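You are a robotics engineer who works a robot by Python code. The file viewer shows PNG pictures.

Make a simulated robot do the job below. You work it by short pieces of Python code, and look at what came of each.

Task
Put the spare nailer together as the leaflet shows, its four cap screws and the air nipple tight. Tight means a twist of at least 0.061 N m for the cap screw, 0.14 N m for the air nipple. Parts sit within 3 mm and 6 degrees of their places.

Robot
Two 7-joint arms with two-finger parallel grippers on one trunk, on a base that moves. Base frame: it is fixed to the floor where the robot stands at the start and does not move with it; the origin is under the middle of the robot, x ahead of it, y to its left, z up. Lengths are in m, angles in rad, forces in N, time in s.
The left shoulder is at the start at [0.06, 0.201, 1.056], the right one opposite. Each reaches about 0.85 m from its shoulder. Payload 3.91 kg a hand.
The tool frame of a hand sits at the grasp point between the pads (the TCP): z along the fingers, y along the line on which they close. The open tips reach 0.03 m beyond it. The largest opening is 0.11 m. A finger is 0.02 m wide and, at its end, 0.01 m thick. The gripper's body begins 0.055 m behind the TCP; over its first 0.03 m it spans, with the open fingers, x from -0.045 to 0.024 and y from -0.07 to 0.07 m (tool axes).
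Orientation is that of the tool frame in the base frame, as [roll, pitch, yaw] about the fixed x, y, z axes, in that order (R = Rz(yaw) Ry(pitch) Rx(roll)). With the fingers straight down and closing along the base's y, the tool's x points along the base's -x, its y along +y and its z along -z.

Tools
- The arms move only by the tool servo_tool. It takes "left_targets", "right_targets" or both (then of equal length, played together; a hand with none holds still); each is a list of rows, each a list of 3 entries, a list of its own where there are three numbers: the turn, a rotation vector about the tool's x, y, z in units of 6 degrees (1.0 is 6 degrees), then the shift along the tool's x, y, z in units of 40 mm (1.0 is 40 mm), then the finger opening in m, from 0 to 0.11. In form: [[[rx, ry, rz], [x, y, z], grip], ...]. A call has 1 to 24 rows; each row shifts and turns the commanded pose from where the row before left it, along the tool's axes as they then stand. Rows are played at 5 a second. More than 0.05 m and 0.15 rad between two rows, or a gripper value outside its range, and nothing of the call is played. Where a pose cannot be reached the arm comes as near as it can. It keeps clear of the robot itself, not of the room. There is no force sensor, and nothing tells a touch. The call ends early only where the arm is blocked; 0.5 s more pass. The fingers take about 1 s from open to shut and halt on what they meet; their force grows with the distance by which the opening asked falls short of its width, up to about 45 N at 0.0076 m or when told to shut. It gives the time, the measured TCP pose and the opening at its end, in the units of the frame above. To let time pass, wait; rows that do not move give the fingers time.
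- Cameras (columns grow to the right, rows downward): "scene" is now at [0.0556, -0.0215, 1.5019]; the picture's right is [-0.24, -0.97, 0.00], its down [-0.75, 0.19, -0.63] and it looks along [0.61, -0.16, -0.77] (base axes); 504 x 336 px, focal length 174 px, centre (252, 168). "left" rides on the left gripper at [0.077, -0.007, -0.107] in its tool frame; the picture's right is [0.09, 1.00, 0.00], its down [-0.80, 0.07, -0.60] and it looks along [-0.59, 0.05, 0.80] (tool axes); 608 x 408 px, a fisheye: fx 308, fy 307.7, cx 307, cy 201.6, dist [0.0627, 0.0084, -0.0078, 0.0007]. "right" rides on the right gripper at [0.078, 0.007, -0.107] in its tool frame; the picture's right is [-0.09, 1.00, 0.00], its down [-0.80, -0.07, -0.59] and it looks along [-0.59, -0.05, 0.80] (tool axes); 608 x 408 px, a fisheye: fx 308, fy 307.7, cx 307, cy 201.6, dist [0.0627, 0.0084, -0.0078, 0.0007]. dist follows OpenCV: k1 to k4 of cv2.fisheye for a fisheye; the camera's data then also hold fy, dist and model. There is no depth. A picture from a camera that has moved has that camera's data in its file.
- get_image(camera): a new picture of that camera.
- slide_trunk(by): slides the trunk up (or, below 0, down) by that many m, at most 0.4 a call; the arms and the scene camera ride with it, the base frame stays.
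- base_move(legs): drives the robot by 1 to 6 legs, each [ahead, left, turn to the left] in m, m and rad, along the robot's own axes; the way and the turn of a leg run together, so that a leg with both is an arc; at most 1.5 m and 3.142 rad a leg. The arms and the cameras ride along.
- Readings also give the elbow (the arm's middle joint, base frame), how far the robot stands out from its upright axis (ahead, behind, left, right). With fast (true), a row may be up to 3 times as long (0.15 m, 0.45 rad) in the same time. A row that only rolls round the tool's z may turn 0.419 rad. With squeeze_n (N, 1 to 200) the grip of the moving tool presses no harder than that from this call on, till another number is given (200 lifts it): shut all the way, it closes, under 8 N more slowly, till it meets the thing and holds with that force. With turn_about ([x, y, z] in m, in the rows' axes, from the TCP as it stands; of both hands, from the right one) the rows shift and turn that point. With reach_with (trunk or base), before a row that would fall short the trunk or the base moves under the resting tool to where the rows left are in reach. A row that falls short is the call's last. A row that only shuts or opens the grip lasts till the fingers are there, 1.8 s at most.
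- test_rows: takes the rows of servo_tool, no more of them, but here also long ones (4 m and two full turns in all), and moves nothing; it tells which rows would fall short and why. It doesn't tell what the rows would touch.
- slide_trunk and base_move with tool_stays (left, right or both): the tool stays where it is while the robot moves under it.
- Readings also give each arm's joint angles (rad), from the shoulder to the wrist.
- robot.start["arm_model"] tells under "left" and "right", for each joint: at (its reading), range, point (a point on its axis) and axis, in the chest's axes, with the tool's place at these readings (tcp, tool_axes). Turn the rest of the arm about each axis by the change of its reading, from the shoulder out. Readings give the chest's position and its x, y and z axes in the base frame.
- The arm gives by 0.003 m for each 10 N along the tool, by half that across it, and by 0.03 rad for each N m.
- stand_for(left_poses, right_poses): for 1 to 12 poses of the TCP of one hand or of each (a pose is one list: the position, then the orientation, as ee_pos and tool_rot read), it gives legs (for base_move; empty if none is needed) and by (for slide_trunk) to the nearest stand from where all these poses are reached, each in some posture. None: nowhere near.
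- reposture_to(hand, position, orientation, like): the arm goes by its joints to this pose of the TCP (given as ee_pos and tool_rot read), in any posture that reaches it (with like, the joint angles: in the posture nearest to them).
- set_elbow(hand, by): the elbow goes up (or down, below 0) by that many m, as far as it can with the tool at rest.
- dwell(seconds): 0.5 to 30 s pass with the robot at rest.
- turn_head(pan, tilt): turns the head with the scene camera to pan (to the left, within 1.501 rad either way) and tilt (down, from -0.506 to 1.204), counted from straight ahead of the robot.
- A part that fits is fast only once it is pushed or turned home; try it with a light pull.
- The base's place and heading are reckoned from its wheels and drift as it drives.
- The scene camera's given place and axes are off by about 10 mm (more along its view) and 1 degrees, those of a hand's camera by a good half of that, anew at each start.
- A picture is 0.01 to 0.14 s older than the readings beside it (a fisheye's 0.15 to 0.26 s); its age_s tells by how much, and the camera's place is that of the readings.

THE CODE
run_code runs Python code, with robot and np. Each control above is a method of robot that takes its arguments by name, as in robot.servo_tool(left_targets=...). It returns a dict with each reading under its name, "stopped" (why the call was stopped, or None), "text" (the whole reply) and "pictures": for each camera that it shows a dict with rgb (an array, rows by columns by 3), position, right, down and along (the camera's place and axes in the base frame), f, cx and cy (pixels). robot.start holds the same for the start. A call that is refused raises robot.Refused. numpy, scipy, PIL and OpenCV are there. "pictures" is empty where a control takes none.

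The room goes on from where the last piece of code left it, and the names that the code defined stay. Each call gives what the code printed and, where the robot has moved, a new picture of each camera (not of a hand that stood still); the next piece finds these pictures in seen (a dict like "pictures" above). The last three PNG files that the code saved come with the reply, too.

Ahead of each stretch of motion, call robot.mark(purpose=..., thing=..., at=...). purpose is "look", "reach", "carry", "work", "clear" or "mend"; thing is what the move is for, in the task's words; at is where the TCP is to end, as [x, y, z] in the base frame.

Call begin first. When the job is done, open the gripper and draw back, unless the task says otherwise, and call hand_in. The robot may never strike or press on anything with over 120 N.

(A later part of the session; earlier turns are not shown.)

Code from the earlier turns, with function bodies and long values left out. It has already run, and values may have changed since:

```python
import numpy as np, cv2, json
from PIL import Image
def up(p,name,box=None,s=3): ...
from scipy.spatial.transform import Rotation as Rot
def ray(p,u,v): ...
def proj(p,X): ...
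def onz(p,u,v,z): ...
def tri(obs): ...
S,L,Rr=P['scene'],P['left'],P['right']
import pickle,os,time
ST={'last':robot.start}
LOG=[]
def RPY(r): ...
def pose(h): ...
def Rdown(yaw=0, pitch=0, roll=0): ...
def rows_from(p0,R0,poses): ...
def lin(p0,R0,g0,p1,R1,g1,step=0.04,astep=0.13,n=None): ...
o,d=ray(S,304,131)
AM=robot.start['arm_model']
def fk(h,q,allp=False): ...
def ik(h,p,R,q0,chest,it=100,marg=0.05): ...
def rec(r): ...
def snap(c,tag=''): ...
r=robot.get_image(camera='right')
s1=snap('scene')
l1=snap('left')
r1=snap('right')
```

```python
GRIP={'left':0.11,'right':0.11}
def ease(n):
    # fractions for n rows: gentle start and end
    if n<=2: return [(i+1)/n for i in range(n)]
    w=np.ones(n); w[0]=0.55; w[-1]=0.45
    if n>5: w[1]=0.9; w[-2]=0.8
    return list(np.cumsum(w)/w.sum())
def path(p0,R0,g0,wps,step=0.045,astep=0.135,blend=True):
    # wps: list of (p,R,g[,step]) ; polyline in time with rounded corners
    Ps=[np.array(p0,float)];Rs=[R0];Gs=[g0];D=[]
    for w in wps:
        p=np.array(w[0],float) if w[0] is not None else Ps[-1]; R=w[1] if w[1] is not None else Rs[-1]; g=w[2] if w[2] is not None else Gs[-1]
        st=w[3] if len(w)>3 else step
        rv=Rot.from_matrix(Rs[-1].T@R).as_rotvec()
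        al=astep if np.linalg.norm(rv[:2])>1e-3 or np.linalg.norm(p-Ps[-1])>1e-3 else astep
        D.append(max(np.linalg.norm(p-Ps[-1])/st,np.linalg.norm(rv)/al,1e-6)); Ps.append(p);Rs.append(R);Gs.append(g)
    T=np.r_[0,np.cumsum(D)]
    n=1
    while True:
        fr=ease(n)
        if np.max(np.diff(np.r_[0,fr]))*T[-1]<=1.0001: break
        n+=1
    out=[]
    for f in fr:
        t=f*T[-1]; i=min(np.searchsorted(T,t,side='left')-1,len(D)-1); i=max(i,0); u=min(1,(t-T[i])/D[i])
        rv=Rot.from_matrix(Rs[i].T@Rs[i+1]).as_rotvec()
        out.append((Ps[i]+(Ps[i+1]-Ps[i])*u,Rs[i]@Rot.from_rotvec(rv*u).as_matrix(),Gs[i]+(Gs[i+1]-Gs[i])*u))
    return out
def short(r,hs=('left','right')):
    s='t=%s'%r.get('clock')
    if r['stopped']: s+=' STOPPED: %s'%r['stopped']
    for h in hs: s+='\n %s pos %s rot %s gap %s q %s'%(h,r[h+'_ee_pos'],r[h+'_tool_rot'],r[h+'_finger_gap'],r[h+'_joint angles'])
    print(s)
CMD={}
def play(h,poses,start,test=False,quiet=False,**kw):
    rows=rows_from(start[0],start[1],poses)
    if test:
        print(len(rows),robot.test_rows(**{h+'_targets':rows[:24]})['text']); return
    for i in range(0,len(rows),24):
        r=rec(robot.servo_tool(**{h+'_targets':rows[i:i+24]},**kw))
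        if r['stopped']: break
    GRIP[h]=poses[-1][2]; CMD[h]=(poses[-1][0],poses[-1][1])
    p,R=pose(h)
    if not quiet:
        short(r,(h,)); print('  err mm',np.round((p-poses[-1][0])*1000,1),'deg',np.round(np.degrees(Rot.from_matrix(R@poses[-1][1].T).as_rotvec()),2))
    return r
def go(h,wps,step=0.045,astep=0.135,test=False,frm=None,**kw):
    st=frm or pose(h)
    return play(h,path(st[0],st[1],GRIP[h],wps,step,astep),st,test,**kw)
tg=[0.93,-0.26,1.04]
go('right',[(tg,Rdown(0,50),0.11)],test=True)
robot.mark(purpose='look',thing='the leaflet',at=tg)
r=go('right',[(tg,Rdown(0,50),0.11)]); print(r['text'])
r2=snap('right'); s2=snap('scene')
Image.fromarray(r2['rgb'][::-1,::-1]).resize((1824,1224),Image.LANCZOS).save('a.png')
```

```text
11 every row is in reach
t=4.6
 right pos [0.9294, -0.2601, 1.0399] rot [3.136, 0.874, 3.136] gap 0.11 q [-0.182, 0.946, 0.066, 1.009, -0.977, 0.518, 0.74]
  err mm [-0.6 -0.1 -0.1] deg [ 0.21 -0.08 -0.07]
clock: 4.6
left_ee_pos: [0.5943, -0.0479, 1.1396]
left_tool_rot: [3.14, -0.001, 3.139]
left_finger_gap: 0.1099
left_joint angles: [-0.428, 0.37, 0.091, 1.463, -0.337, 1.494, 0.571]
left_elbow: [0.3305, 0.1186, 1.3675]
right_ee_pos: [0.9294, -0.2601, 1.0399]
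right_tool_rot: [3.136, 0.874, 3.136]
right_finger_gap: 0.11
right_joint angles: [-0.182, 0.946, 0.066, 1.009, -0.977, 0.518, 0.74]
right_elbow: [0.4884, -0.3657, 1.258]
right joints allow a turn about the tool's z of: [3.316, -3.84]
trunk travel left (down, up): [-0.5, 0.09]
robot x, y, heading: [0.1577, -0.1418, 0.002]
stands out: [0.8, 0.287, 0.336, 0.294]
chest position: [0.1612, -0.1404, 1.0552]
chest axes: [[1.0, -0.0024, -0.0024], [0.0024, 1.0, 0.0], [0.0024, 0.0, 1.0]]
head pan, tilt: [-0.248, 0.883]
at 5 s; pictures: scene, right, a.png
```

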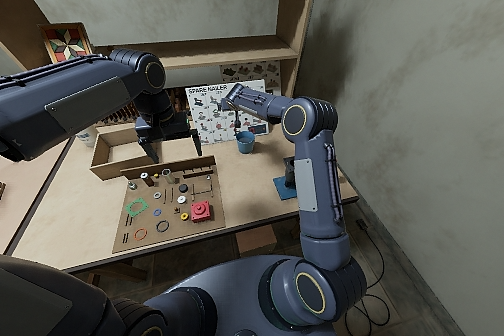

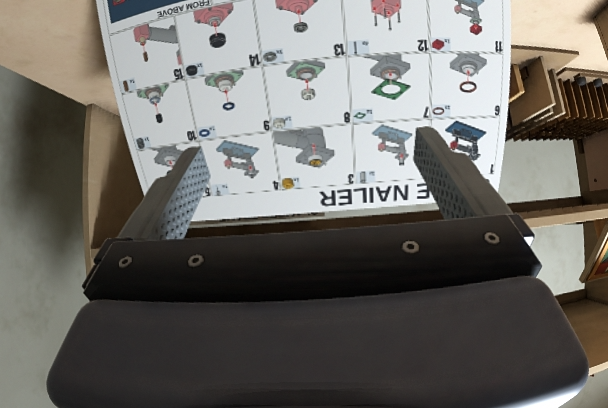

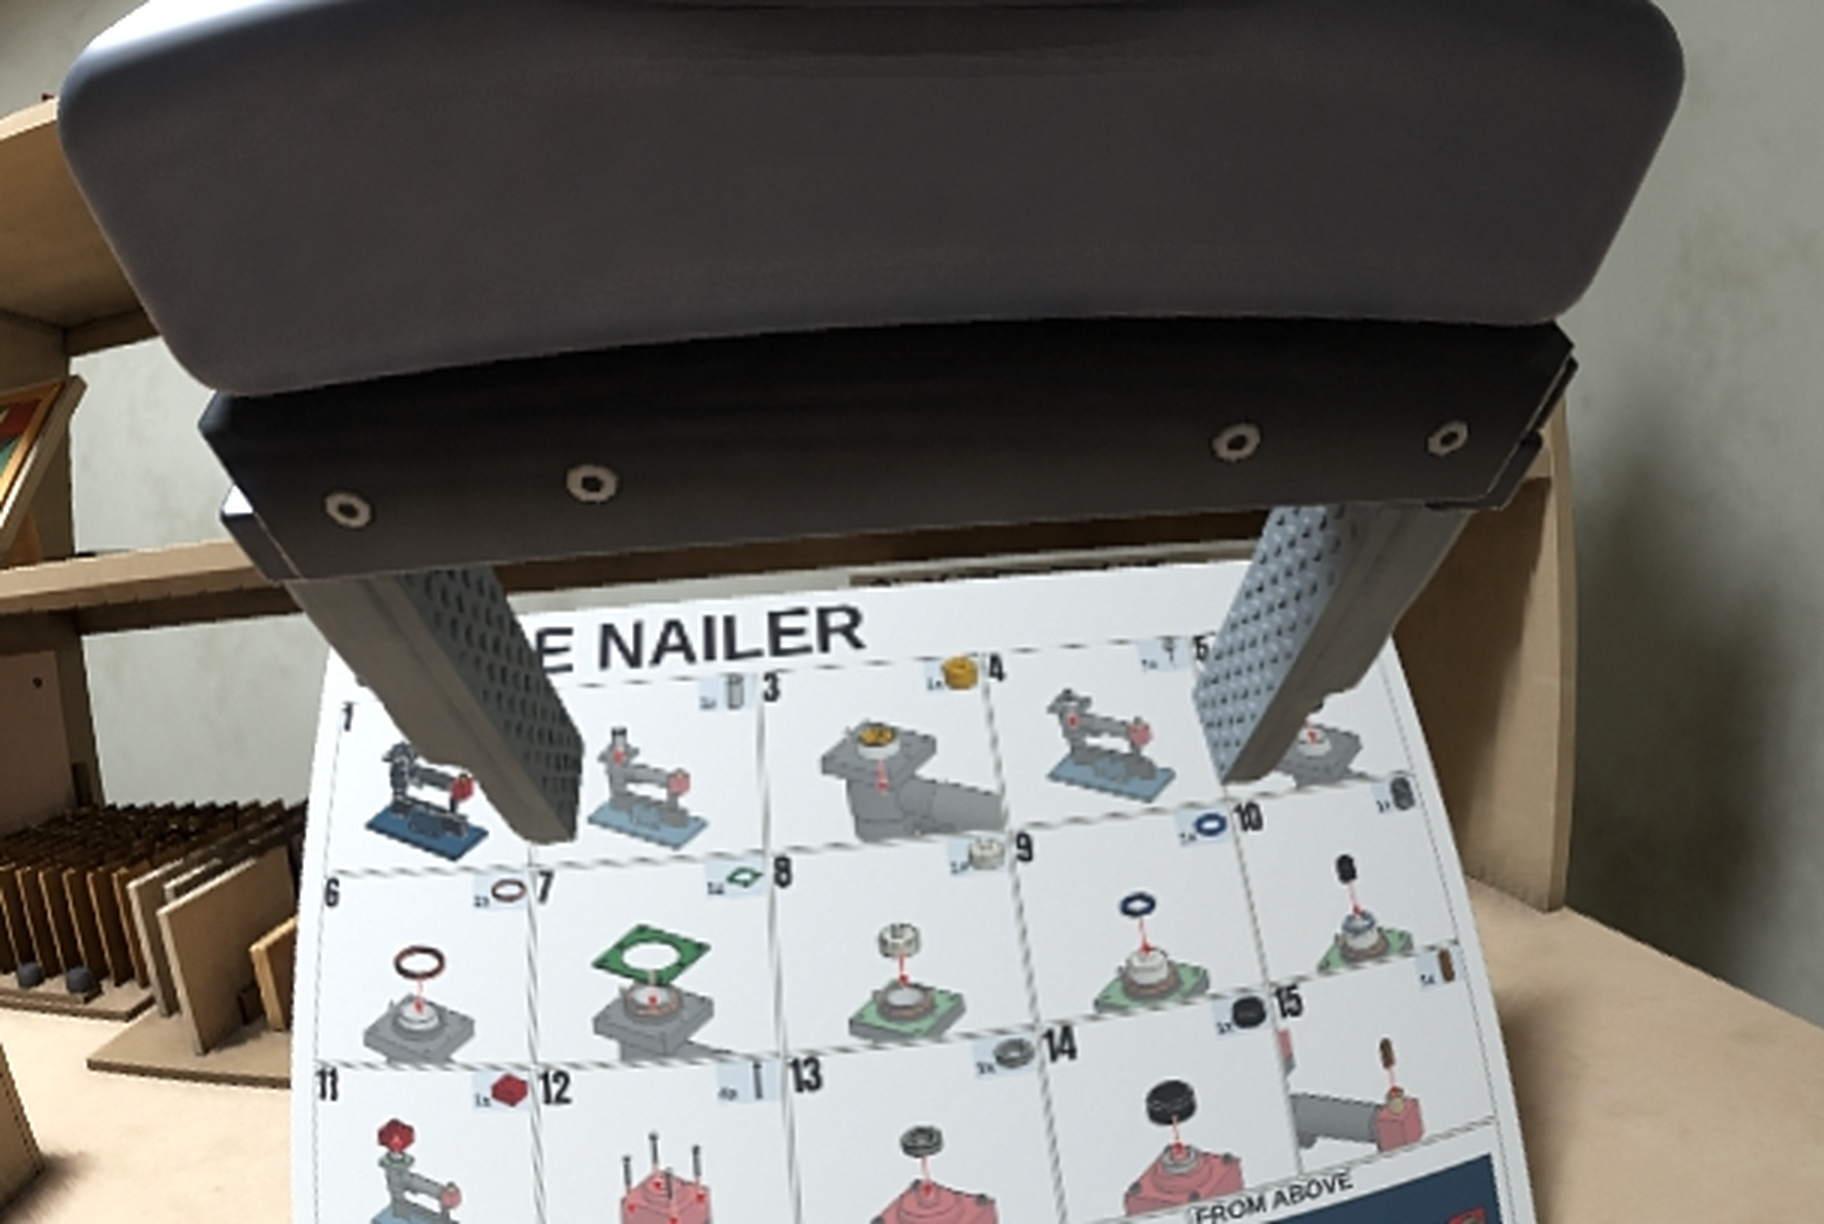

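```python
def avg(c,n=6,tag=''):
    p=snap(c,tag); acc=p['rgb'].astype(np.float32)
    for i in range(n-1): acc+=robot.get_image(camera=c)['pictures'][c]['rgb']
    p['f32']=acc/n; p['rgb']=np.clip(acc/n+0.5,0,255).astype(np.uint8); return p
t0=time.time(); r2=avg('right'); print(time.time()-t0)
def plane_view(p,O,ex,ey,w,h,ppm):
    # O top-left, ex right, ey down (unit), w,h in m, ppm px per m
    u,v=np.meshgrid((np.arange(int(w*ppm))+.5)/ppm,(np.arange(int(h*ppm))+.5)/ppm)
    X=np.array(O)+u[...,None]*np.array(ex)+v[...,None]*np.array(ey)
    uv=proj(p,X).astype(np.float32)
    return cv2.remap(p['rgb'],uv[...,0]-0.5,uv[...,1]-0.5,cv2.INTER_LANCZOS4)
def rr(x,y): return 608-x/3,408-y/3
print(tri([(r2,*rr(877,740)),(s1,90+695/5,70+135/5)]))
print(tri([(r2,*rr(1170,1100)),(s1,90+780/5,70+240/5)]))
print(tri([(r2,*rr(397,1135)),(s1,90+562/5,70+272/5)]))
print(tri([(r2,*rr(1348,868)),(s1,90+840/5,70+176/5)]))
LEY=np.array([-0.26,0,-0.966]); LEX=np.array([0,-1,0.]); LO=np.array([1.085,-0.04,1.11])
Image.fromarray(plane_view(r2,LO,LEX,LEY,0.44,0.30,4200)).save('a.png')
```

```text
4.035045385360718
(array([ 1.1825, -0.2646,  0.9769]), [0.0064, 0.0064])
(array([ 1.0915, -0.3513,  0.8639]), [0.0156, 0.0156])
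(array([ 1.0527, -0.0922,  0.8926]), [0.0154, 0.0154])
(array([ 1.1344, -0.441 ,  0.9198]), [0.01, 0.01])
at 5 s; pictures: a.png
```

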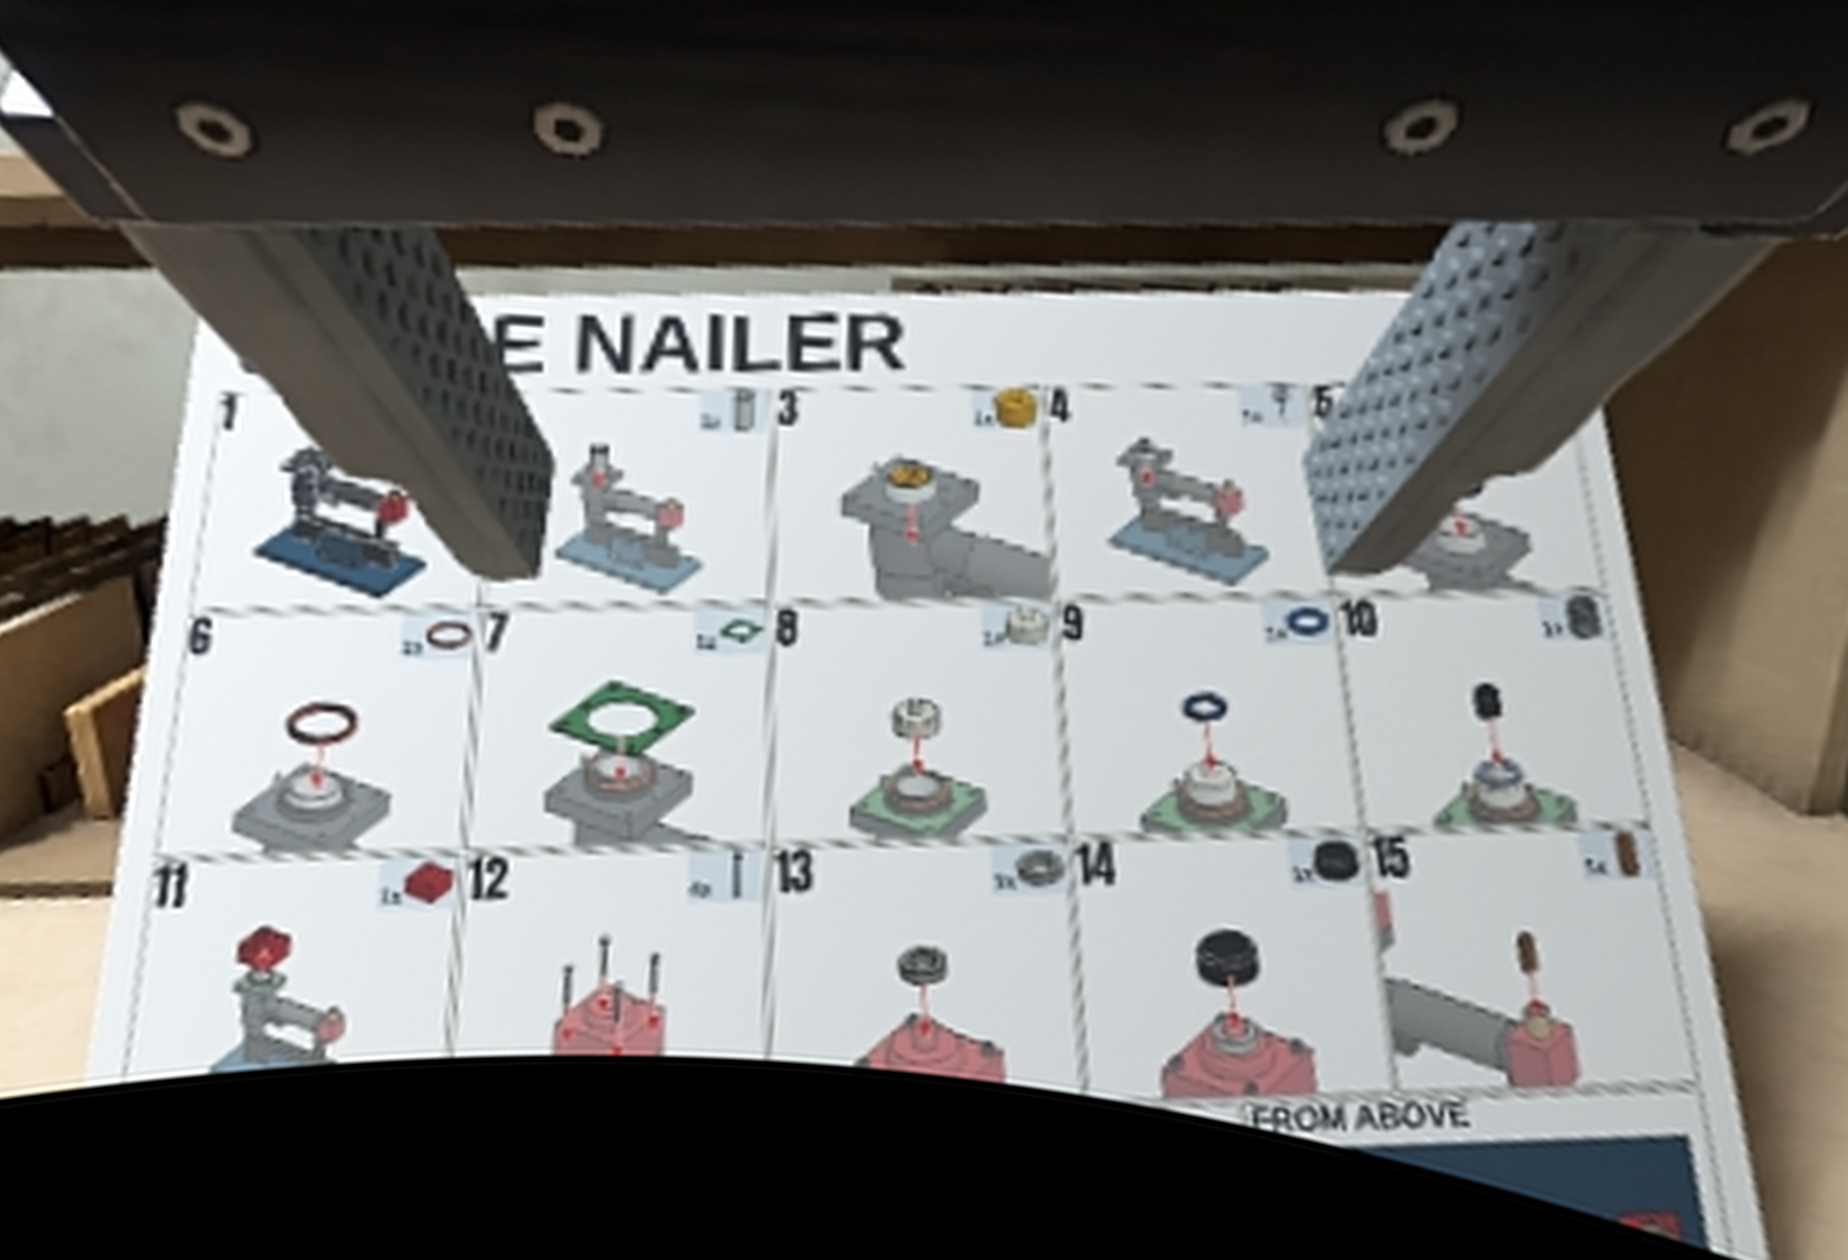

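```python
from scipy.optimize import least_squares
def pv2uv(p,O,ex,ey,ppm,x,y): return proj(p,np.array(O)+x/ppm*np.array(ex)+y/ppm*np.array(ey))
g={(0,0):(218,393),(2,0):(773,387),(3,0):(1043,385),(0,1):(187,610),(1,1):(479,607),(2,1):(770,602),(3,1):(1055,598),(4,1):(1335,593),(5,1):(1608,590),(0,2):(152,857),(1,2):(464,851),(2,2):(770,845),(3,2):(1072,838),(4,2):(1365,828),(5,2):(1648,822),(3,3):(1087,1100),(5,3):(1698,1082)}
ks=list(g); UV=np.array([pv2uv(r2,LO,LEX,LEY,4200,*g[k]) for k in ks]); K=np.array(ks,float)
def f(x):
    R=Rot.from_euler('yz',[x[3],x[4]]).as_matrix(); ex=R@[0,-1,0]; ey=R@[0,0,-1]
    X=x[:3]+K[:,:1]*0.078*ex+K[:,1:]*x[5]*ey
    return (proj(r2,X)-UV).ravel()
s=least_squares(f,np.array([1.15,-0.06,1.0,0.5,0,0.065])); print(s.x,np.degrees(s.x[3:5]),np.abs(s.fun).max())
R=Rot.from_euler('yz',s.x[3:5]).as_matrix(); LEX=R@[0,-1,0]; LEY=R@[0,0,-1]; LG=s.x[:3]; print('bottom',LG+4*s.x[5]*LEY)
```

```text
[ 1.1083 -0.0625  1.0153  0.5174  0.0448  0.0635] [29.6441  2.5641] 0.8825971947985067
bottom [ 0.9829 -0.0681  0.7946]
at 5 s; pictures: none, as the robot has not moved
```

```python
tg=[0.955,-0.215,0.95]
go('right',[(tg,Rdown(0,36),0.11)],test=True)
robot.mark(purpose='look',thing='the leaflet, last row',at=tg)
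r=go('right',[(tg,Rdown(0,36),0.11)],step=0.03)
r3=avg('right',4)
O=LG-0.01*LEX-0.005*LEY
Image.fromarray(plane_view(r2,O,LEX,LEY,0.41,0.20,4500)).save('a.png')
Image.fromarray(plane_view(r3,O+0.06*LEY,LEX,LEY,0.41,0.21,4500)).save('b.png')
```

```text
4 every row is in reach
t=6.8
 right pos [0.9532, -0.2155, 0.9503] rot [-3.132, 0.629, -3.135] gap 0.11 q [-0.18, 1.3, 0.202, 0.522, -0.813, 0.857, 0.461]
  err mm [-1.8 -0.5  0.3] deg [-0.44 -0.04  0.05]
at 7 s; pictures: scene, right, a.png, b.png
```

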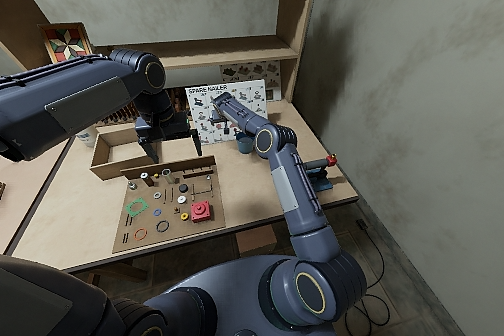

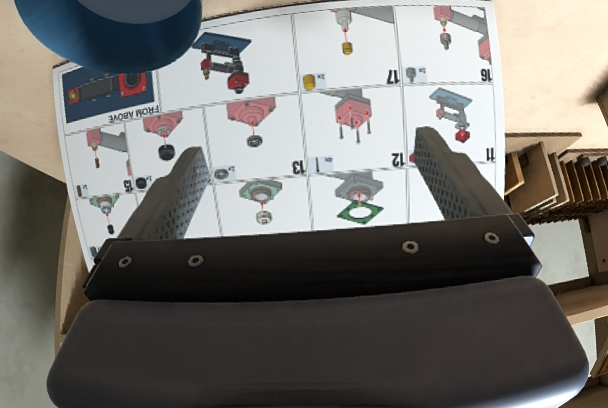

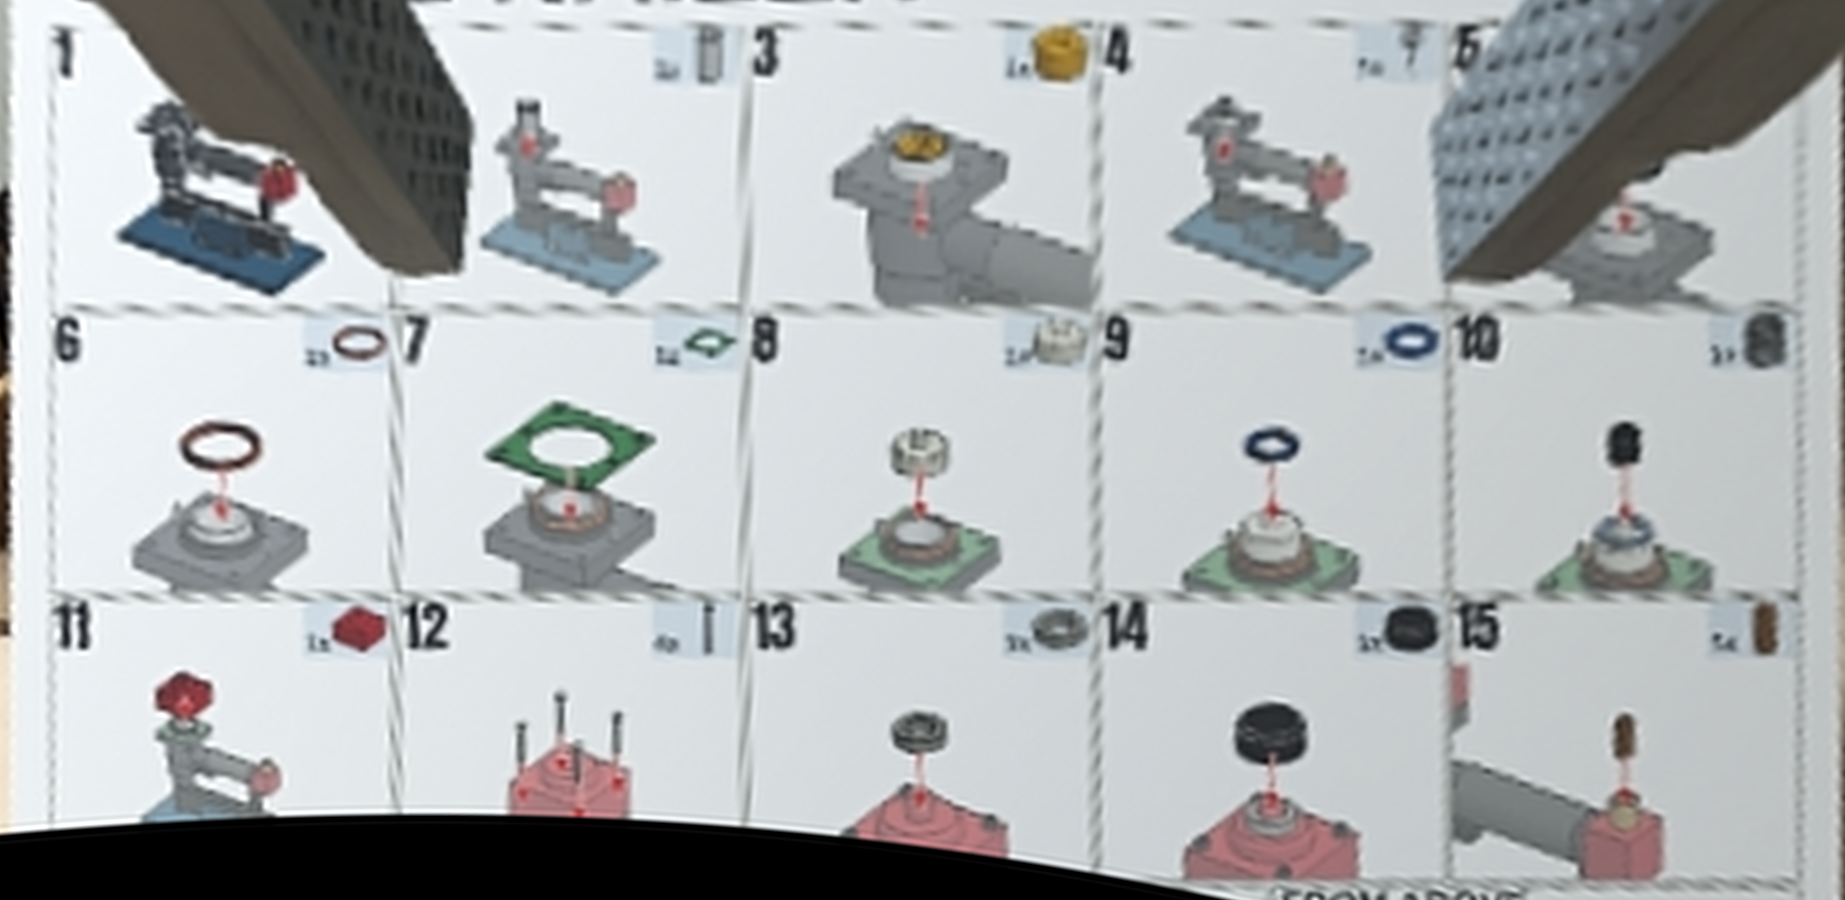

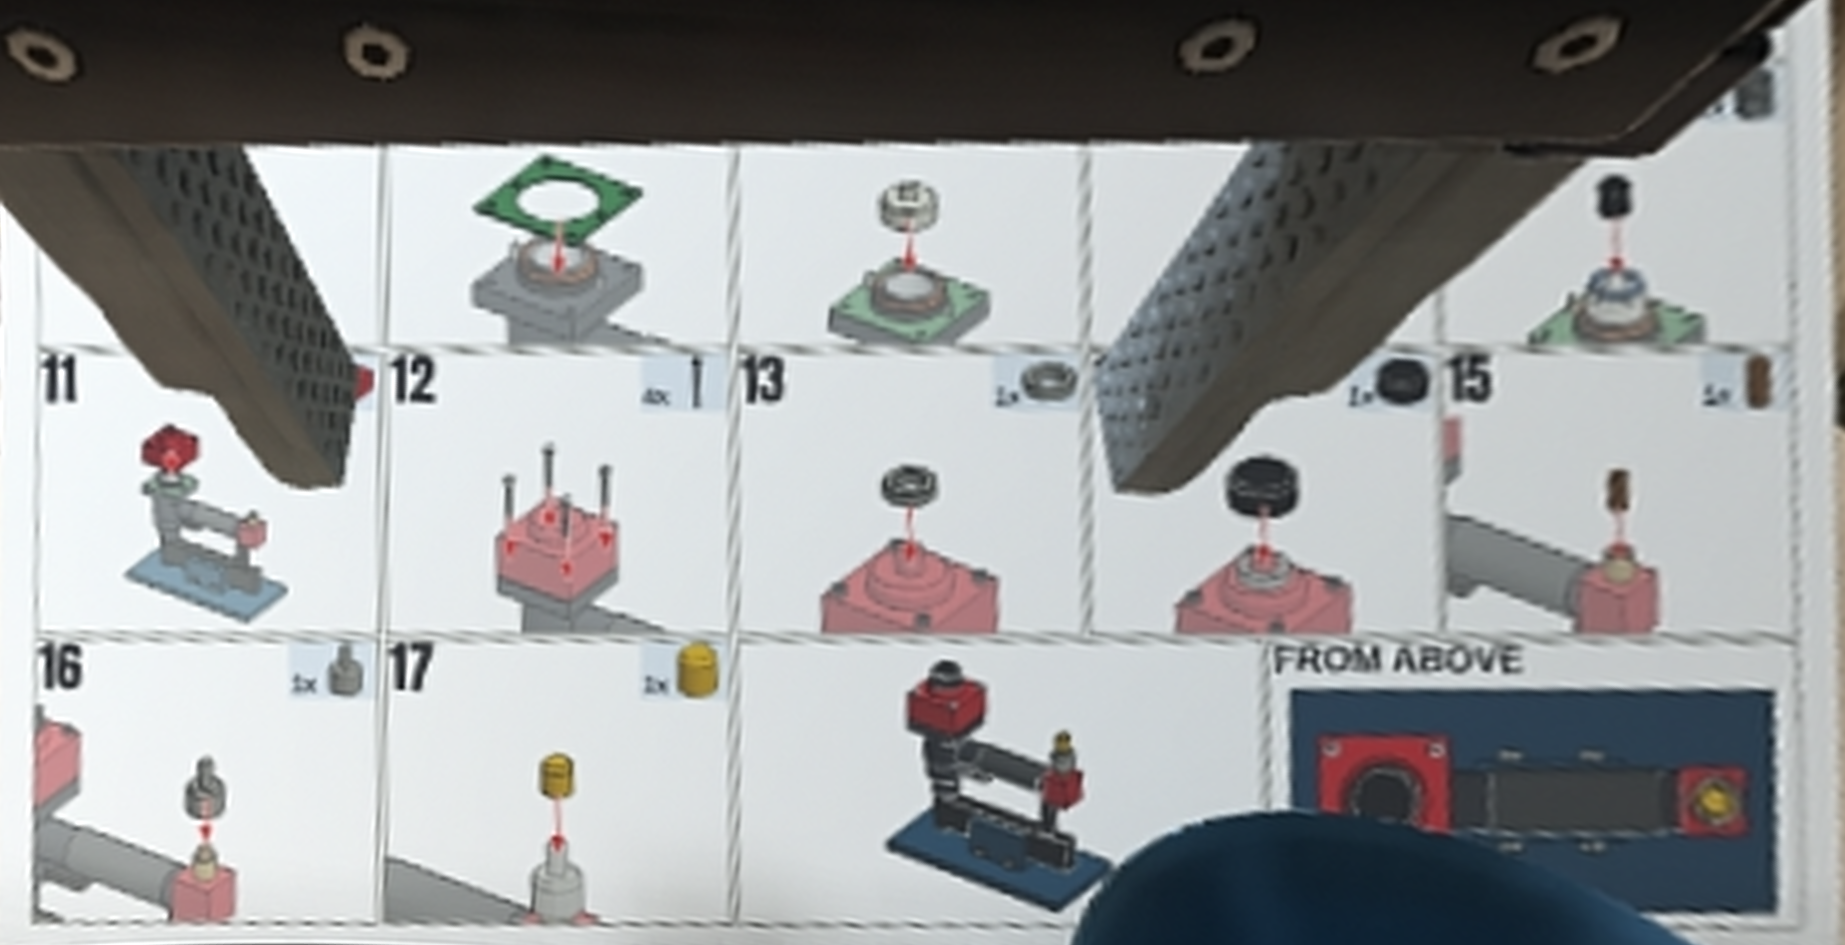

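```python
def panel(p,n,ppm=7000):
    i=(n-1)%5; j=(n-1)//5
    return plane_view(p,LG+(i*0.078-0.002)*LEX+(j*0.0635)*LEY,LEX,LEY,0.082,0.068,ppm)
Image.fromarray(np.vstack([np.hstack([panel(r2,n) for n in (2,3,4)]),np.hstack([panel(r2,n) for n in (8,9,10)])])).save('a.png')
Image.fromarray(np.vstack([np.hstack([panel(r3,n) for n in (7,8,12)]),np.hstack([panel(r3,n) for n in (16,17,13)])])).save('b.png')
```

```text
at 7 s; pictures: a.png, b.png
```

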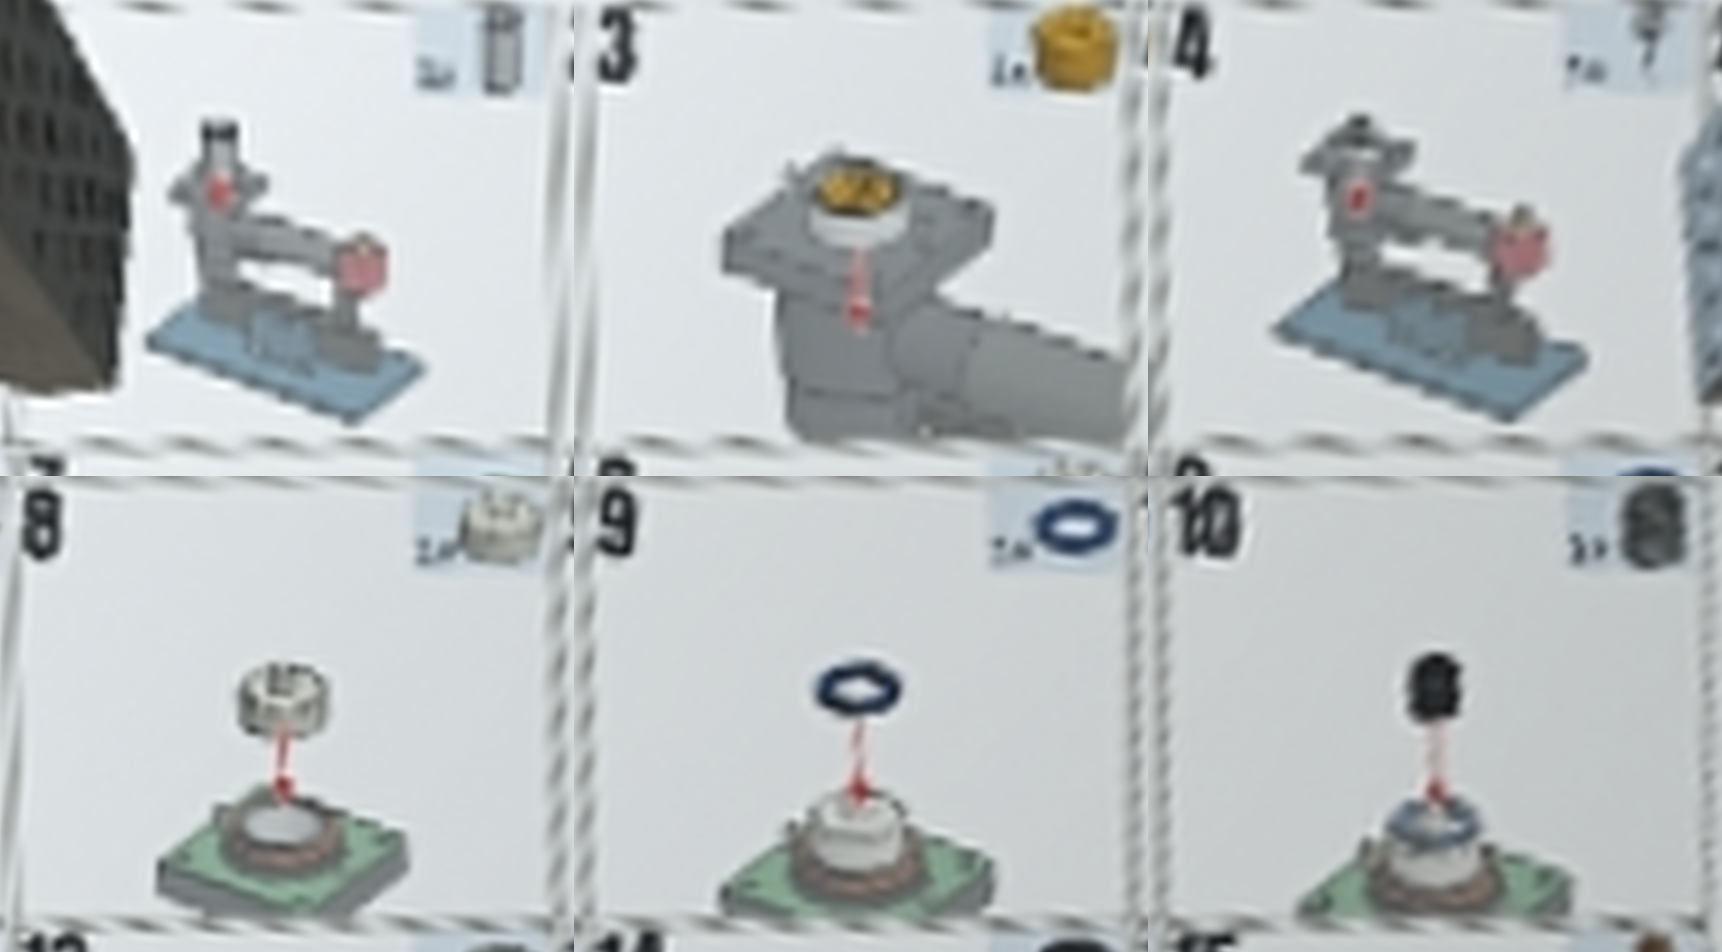

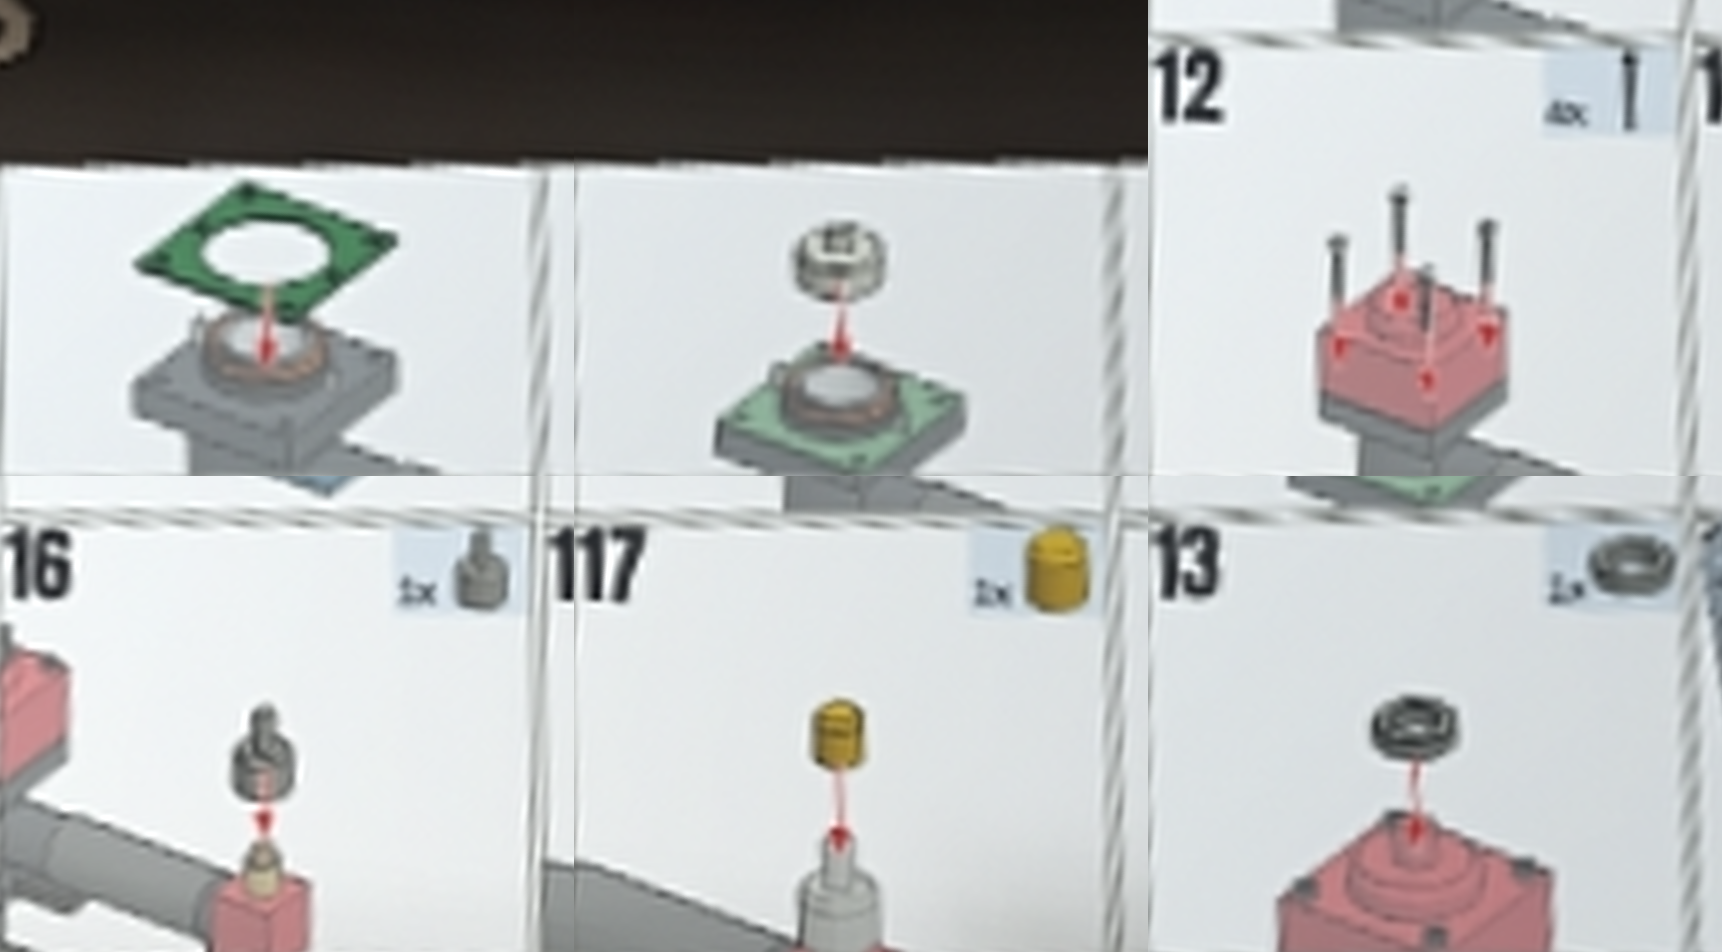

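```python
for h,p in (('left',L),('right',Rr)):
    p['tp']=np.array(robot.start[h+'_ee_pos']); p['tR']=RPY(robot.start[h+'_tool_rot']); p['cam']=h; p['gap']=0.11
for p in (L,l1,Rr,r1,r2,r3):
    Rc=np.array([p['right'],p['down'],p['along']]).T
    print(p['cam'],p['tR'].T@(p['position']-p['tp']),np.degrees(Rot.from_matrix(p['tR'].T@Rc).as_rotvec()))
a=lambda x,y:(150+x/4,60+y/4); b=lambda x,y:(235+x/4,y/4)
pts={'cap':((230,332),(308,150)),'capholeA':((168,237),(225,52)),'capholeB':((313,239),(402,65)),'capholeC':((321,372),(386,233)),'bumper':((428,282),(504,150)),'grey':((657,250),(746,141)),'orange':((864,239),(949,152)),'blue':((703,401),(769,325)),'filter':((511,384),(583,276)),'valve':((456,462),(501,376)),'defl':((442,572),(459,524)),'washer':((693,565),(733,526)),'gasket':((880,507),(930,466)),'cyl':((555,762),(597,742)),'nipple':((904,742),(941,741)),'spring':((205,610),(158,580)),'screw1':((170,708),(110,697)),'screw4':((412,728),(411,717))}
for k,(u,v) in pts.items(): print(k,*tri([(L,*a(*u)),(l1,*b(*v))]))
print('inlet',tri([(Rr,50+165/4,100+582/4),(r1,90+120/5,40+585/5)]))
print('standL',tri([(Rr,50+694/4,100+192/4),(r1,90+987/5,40+53/5)]))
print('standFL',tri([(Rr,50+753/4,100+403/4),(r1,90+1037/5,40+407/5)]))
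up(l1,'a.png',(0,10,130,140),7)
```

```text
left [ 0.077  -0.0078 -0.1071] [-29.4442 -27.0243  81.8134]
left [ 0.0761 -0.0063 -0.1059] [-29.4519 -27.0465  81.721 ]
right [ 0.0781  0.0078 -0.106 ] [-27.7115 -30.0387  91.5406]
right [ 0.0778  0.0068 -0.1071] [-27.623  -30.1382  91.5526]
right [ 0.0775  0.0074 -0.1065] [-27.6343 -30.1805  91.3884]
right [ 0.0766  0.0082 -0.1077] [-27.4582 -30.0758  91.482 ]
cap [ 0.5622 -0.044   0.8398] [0.0002, 0.0002]
capholeA [ 0.5345 -0.073   0.8169] [0.0004, 0.0004]
capholeB [ 0.5334 -0.0161  0.8162] [0.0005, 0.0005]
capholeC [ 0.5899 -0.015   0.8164] [0.0007, 0.0007]
bumper [0.5591 0.0247 0.7927] [0.0009, 0.0009]
grey [0.5422 0.1147 0.7835] [0.0009, 0.0009]
orange [0.5291 0.1967 0.783 ] [0.001, 0.001]
blue [0.6103 0.1412 0.7809] [0.0008, 0.0008]
filter [0.5999 0.0597 0.7976] [0.0005, 0.0005]
valve [0.6428 0.0369 0.7923] [0.0005, 0.0005]
defl [0.7062 0.0306 0.7887] [0.0009, 0.0009]
washer [0.6954 0.1468 0.784 ] [0.0008, 0.0008]
gasket [0.656  0.2283 0.7831] [0.0008, 0.0008]
cyl [0.7675 0.0891 0.8468] [0.0011, 0.0011]
nipple [0.7676 0.2588 0.8204] [0.0011, 0.0011]
spring [ 0.7439 -0.089   0.7841] [0.0012, 0.0012]
screw1 [ 0.7842 -0.1048  0.8139] [0.001, 0.001]
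screw4 [0.7808 0.0189 0.8177] [0.0012, 0.0012]
inlet (array([ 0.6154, -0.6296,  0.9391]), [0.002, 0.002])
standL (array([ 0.5437, -0.3923,  0.7645]), [0.0015, 0.0015])
standFL (array([ 0.6672, -0.39  ,  0.764 ]), [0.0008, 0.0008])
at 7 s; pictures: a.png
```

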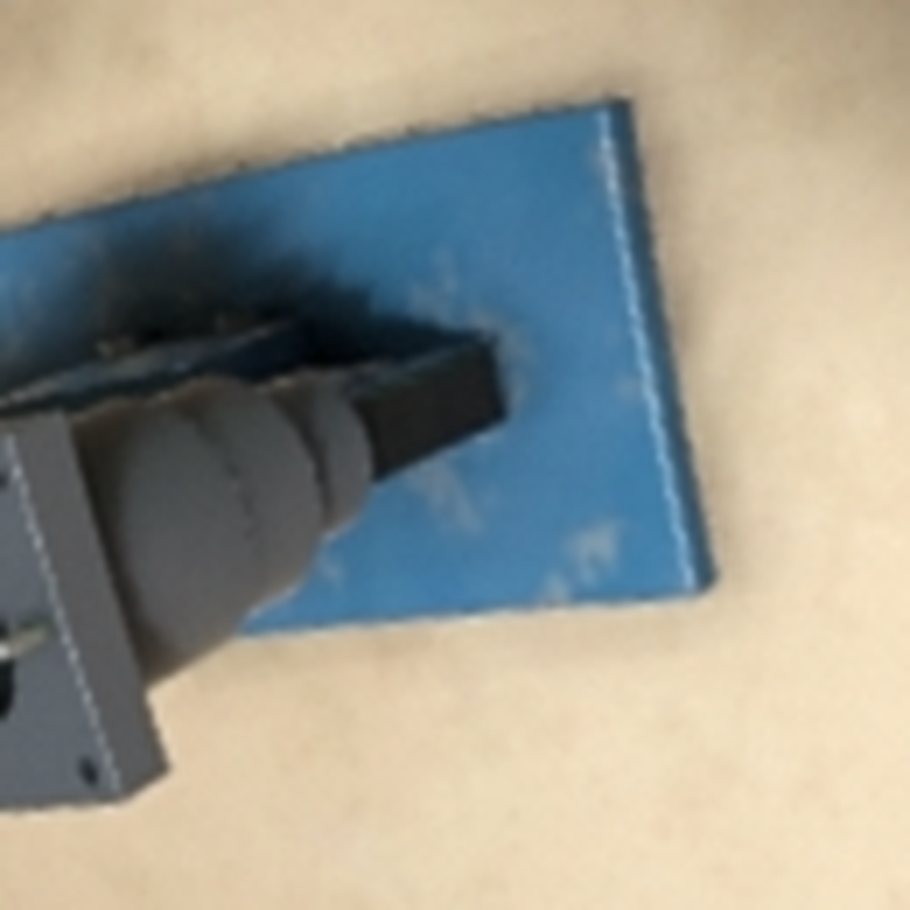

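```python
l2=avg('left',3)
for p in (l1,l2): print(p['position'],p['right'],p['along'])
for i in range(3):
    p=robot.get_image(camera='left')['pictures']['left']; print(p['position'].tolist(),p['right'].tolist(),p['along'].tolist(),p['age_s'])
print(seen.keys())
for k in seen: print(k,seen[k]['position'],seen[k]['along'])
print(r3['position'],r3['along'])
g1=cv2.cvtColor(l1['rgb'],cv2.COLOR_RGB2GRAY).astype(np.float32)[0:200,240:520]; g2=cv2.cvtColor(l2['rgb'],cv2.COLOR_RGB2GRAY).astype(np.float32)[0:200,240:520]
print(cv2.phaseCorrelate(g1,g2))
print(ST['last']['text'])
```

```text
[ 0.5179 -0.0545  1.2453] [-0.0869  0.9962  0.0014] [ 0.5907  0.0526 -0.8052]
[ 0.5182 -0.0541  1.246 ] [-0.0862  0.9963  0.0004] [ 0.5915  0.0514 -0.8047]
[0.5182, -0.0541, 1.246] [-0.0862, 0.9963, 0.0004] [0.5915, 0.0514, -0.8047] 0.162
[0.5182, -0.0541, 1.246] [-0.0862, 0.9963, 0.0004] [0.5915, 0.0514, -0.8047] 0.162
[0.5182, -0.0541, 1.246] [-0.0862, 0.9963, 0.0004] [0.5915, 0.0514, -0.8047] 0.162
dict_keys(['scene', 'right', 'left'])
scene [ 0.2159 -0.1612  1.5015] [ 0.6131 -0.1571 -0.7742]
right [ 0.8279 -0.2071  0.9923] [ 0.9513 -0.0542 -0.3036]
left [ 0.5182 -0.0541  1.246 ] [ 0.5915  0.0514 -0.8047]
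[ 0.8279 -0.2071  0.9923] [ 0.9513 -0.0542 -0.3036]
((-0.11374096716525628, -0.18529570776645699), 0.9806228192647298)
clock: 6.8
left_ee_pos: [0.5945, -0.0477, 1.1395]
left_tool_rot: [3.14, -0.001, 3.139]
left_finger_gap: 0.1099
left_joint angles: [-0.426, 0.37, 0.091, 1.463, -0.337, 1.494, 0.571]
left_elbow: [0.3305, 0.1186, 1.3675]
right_ee_pos: [0.9532, -0.2155, 0.9503]
right_tool_rot: [-3.132, 0.629, -3.135]
right_finger_gap: 0.11
right_joint angles: [-0.18, 1.3, 0.202, 0.522, -0.813, 0.857, 0.461]
right_elbow: [0.5376, -0.3179, 1.1607]
right joints allow a turn about the tool's z of: [2.618, -3.491]
trunk travel left (down, up): [-0.5, 0.09]
robot x, y, heading: [0.1577, -0.1418, 0.002]
stands out: [0.82, 0.287, 0.336, 0.287]
chest position: [0.1613, -0.1403, 1.0552]
chest axes: [[1.0, -0.0023, -0.0026], [0.0023, 1.0, -0.0002], [0.0026, 0.0002, 1.0]]
head pan, tilt: [-0.248, 0.883]
at 7 s; pictures: none, as the robot has not moved
```

```python
for z in (0.3,0.4,0.5,0.9,1.0):
    print(z,[ (round(float(np.hypot(*(q[:2]-[-0.0018,0.0027]))),3),int(np.degrees(np.arctan2(q[1],q[0])))) for q in [onz(S,x/3,y/3,z) for x,y in ((490,880),(560,835),(650,795),(760,768),(830,766),(890,775))]])
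print('head',tri([(r1,90+678/5,40+600/5),(l1,88/7,10+772/7)]))
def reach(h,base,hd,dz,p,yaw,q0=None):
    Rb=Rot.from_euler('z',hd,degrees=True).as_matrix()
    pl=Rb.T@(np.array(p)-[base[0],base[1],0])
    q,e=ik(h,pl,Rb.T@Rdown(yaw),q0 if q0 is not None else AM[h]['at'],np.array([0.002,0,1.055+dz]))
    return q,e
T={'nip':(0.768,0.259,0.83),'nipup':(0.768,0.259,0.93),'cyl':(0.768,0.089,0.86),'pist':(0.77,0.17,0.98),'orange':(0.529,0.197,0.81),'cap':(0.562,-0.044,0.83),'screw':(0.784,-0.105,0.85),'headhi':(0.605,-0.44,1.13),'head':(0.605,-0.44,1.02),'inlethi':(0.615,-0.63,1.05),'inlet':(0.615,-0.63,0.97)}
for base,hd,dz in (((0.17,-0.29),-20,0.0),((0.17,-0.29),-20,0.06),((0.18,-0.28),-28,0.04)):
    print(base,hd,dz)
    for k,p in T.items():
        q,e=reach('left',base,hd,dz,p,0 if p[1]>-0.2 else -30); print('  ',k,np.round(q,2),round(e,4))
```

```text
0.3 [(0.507, 60), (0.428, 47), (0.346, 23), (0.327, -16), (0.37, -40), (0.427, -56)]
0.4 [(0.466, 60), (0.394, 46), (0.32, 22), (0.305, -17), (0.344, -40), (0.396, -56)]
0.5 [(0.424, 59), (0.361, 45), (0.295, 21), (0.283, -17), (0.318, -40), (0.364, -55)]
0.9 [(0.26, 54), (0.227, 40), (0.196, 17), (0.195, -17), (0.215, -37), (0.24, -52)]
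1.0 [(0.219, 51), (0.194, 37), (0.172, 15), (0.173, -17), (0.189, -37), (0.209, -51)]
head (array([ 0.6581, -0.4871,  0.901 ]), [0.001, 0.001])
(0.17, -0.29) -20 0.0
   nip [ 0.9   0.97 -0.31  0.74  0.08  1.15 -0.71] 0.0002
   nipup [ 0.83  0.83 -0.4   0.69  0.13  1.34 -0.72] 0.0002
   cyl [ 0.57  0.7  -0.27  1.3  -0.1   0.91 -0.35] 0.0002
   pist [ 0.61  0.62 -0.4   1.    0.01  1.28 -0.56] 0.0001
   orange [ 0.96  0.51 -0.42  1.83  0.21  0.51 -1.11] 0.0
   cap [ 0.33  0.41 -0.34  2.26 -0.5   0.32  0.18] 0.0001
   screw [ 0.26  0.76 -0.17  1.44 -0.29  0.83  0.16] 0.0001
   headhi [-0.52  0.59  0.15  1.26 -0.36  1.52  0.54] 0.0
   head [-0.46  0.66  0.11  1.5  -0.39  1.2   0.57] 0.0001
   inlethi [-0.69  1.26  0.15  0.46 -0.4   1.67  0.58] 0.0001
   inlet [-0.64  1.27  0.14  0.68 -0.4   1.44  0.63] 0.0001
(0.17, -0.29) -20 0.06
   nip [ 0.94  1.08 -0.24  0.69  0.04  1.08 -0.69] 0.0001
   nipup [ 0.87  0.91 -0.35  0.74  0.1   1.22 -0.72] 0.0002
   cyl [ 0.64  0.82 -0.21  1.29 -0.13  0.8  -0.33] 0.0
   pist [ 0.65  0.69 -0.36  1.06  0.01  1.14 -0.56] 0.0001
   orange [ 1.18  0.64 -0.15  1.79 -0.01  0.38 -0.93] 0.0
   cap [ 0.38  0.64 -0.36  2.23 -0.63  0.12  0.33] 0.0
   screw [ 0.31  0.89 -0.15  1.43 -0.31  0.72  0.18] 0.0
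   headhi [-0.49  0.62  0.13  1.41 -0.37  1.34  0.55] 0.0
   head [-0.44  0.74  0.09  1.58 -0.43  1.04  0.6 ] 0.0
   inlethi [-0.65  1.26  0.15  0.64 -0.4   1.49  0.62] 0.0001
   inlet [-0.61  1.33  0.13  0.76 -0.42  1.3   0.64] 0.0001
(0.18, -0.28) -28 0.04
   nip [ 1.05  0.96 -0.38  0.86  0.23  1.03 -0.82] 0.0001
   nipup [ 0.95  0.8  -0.54  0.88  0.3   1.2  -0.86] 0.0
   cyl [ 0.73  0.69 -0.32  1.42  0.    0.76 -0.47] 0.0001
   pist [ 0.71  0.59 -0.55  1.17  0.17  1.13 -0.69] 0.0
   orange [ 1.32  0.57 -0.25  1.85  0.28  0.4  -1.26] 0.0001
   cap [ 0.53  0.5  -0.38  2.33 -0.62  0.09  0.25] 0.0001
   screw [ 0.4   0.74 -0.21  1.58 -0.26  0.67  0.13] 0.0
   headhi [-0.44  0.49  0.1   1.48 -0.35  1.37  0.6 ] 0.0001
   head [-0.39  0.61  0.06  1.68 -0.4   1.05  0.64] 0.0001
   inlethi [-0.57  1.11  0.11  0.81 -0.38  1.45  0.68] 0.0001
   inlet [-0.53  1.18  0.09  0.93 -0.39  1.26  0.71] 0.0001
at 7 s; pictures: none, as the robot has not moved
```

```python
print('head hole',tri([(r1,90+905/5,40+572/5),(l1,88/7,10+772/7)]))
print('wall',onz(S,1030/3,525/3,0),onz(S,1160/3,655/3,0),onz(s1,372,208,0),onz(s1,416,252,0))
def Robs(az,dn):
    a,d=np.radians(az),np.radians(dn)
    z=np.array([np.cos(a)*np.cos(d),np.sin(a)*np.cos(d),-np.sin(d)]); x=np.array([np.cos(a)*np.sin(d),np.sin(a)*np.sin(d),np.cos(d)])
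    return np.array([x,np.cross(z,x),z]).T
p0,R0=pose('right')
Rf=Robs(70,12)
print(np.degrees(Rot.from_matrix(R0.T@Rf).as_rotvec()))
wps=[([0.86,-0.26,1.06],R0@Rot.from_rotvec(0.2*Rot.from_matrix(R0.T@Rf).as_rotvec()).as_matrix(),0.11),([0.56,-0.34,1.13],Rf,0.11)]
ps=path(p0,R0,0.11,wps,astep=0.145); print(len(ps))
q=ST['last']['right_joint angles']; ch=np.array(ST['last']['chest position'])
for p,R,g in ps[1::2]:
    q,e=ik('right',p,R,q,ch); T_,_,pts_,_=fk('right',q,True); print(np.round(p,3),np.round(q,2),round(e,4),'elbow',np.round(pts_[3]+ch,2),'cam',np.round(p+R@[0.078,0.007,-0.107],3))
go('right',wps,astep=0.145,test=True)
```

```text
head hole (array([ 0.6311, -0.4125,  0.9586]), [0.0025, 0.0025])
wall [ 0.9111 -1.257   0.    ] [ 0.3804 -1.3583 -0.    ] [ 0.6558 -1.4391  0.    ] [ 0.2391 -1.5232  0.    ]
[-44.7285  73.0516 115.7044]
19
[ 0.915 -0.234  0.995] [-0.13  1.12  0.26  0.7  -0.72  0.94  0.55] 0.0001 elbow [ 0.52 -0.36  1.21] cam [ 0.795 -0.222  1.05 ]
[ 0.862 -0.259  1.057] [-0.04  0.92  0.35  0.84 -0.56  1.08  0.66] 0.0 elbow [ 0.49 -0.4   1.25] cam [ 0.753 -0.245  1.131]
[ 0.82  -0.271  1.069] [ 0.06  0.81  0.42  0.98 -0.4   1.12  0.78] 0.0 elbow [ 0.46 -0.44  1.27] cam [ 0.724 -0.26   1.161]
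[ 0.777 -0.282  1.079] [ 0.2   0.7   0.49  1.13 -0.21  1.12  0.89] 0.0 elbow [ 0.43 -0.47  1.28] cam [ 0.697 -0.28   1.185]
[ 0.735 -0.293  1.089] [ 0.35  0.6   0.55  1.29 -0.    1.1   0.97] 0.0 elbow [ 0.4  -0.5   1.29] cam [ 0.67  -0.304  1.204]
[ 0.692 -0.305  1.099] [0.53 0.5  0.62 1.45 0.23 1.09 1.01] 0.0 elbow [ 0.36 -0.52  1.31] cam [ 0.642 -0.332  1.219]
[ 0.65  -0.316  1.109] [0.72 0.4  0.68 1.63 0.48 1.09 1.01] 0.0 elbow [ 0.32 -0.53  1.32] cam [ 0.612 -0.362  1.227]
[ 0.608 -0.327  1.119] [0.91 0.29 0.71 1.81 0.74 1.14 0.99] 0.0 elbow [ 0.28 -0.52  1.33] cam [ 0.578 -0.392  1.231]
[ 0.57  -0.337  1.128] [1.07 0.17 0.71 1.97 0.96 1.24 0.97] 0.0002 elbow [ 0.25 -0.5   1.35] cam [ 0.545 -0.419  1.229]
19 every row is in reach
at 7 s; pictures: scene
```

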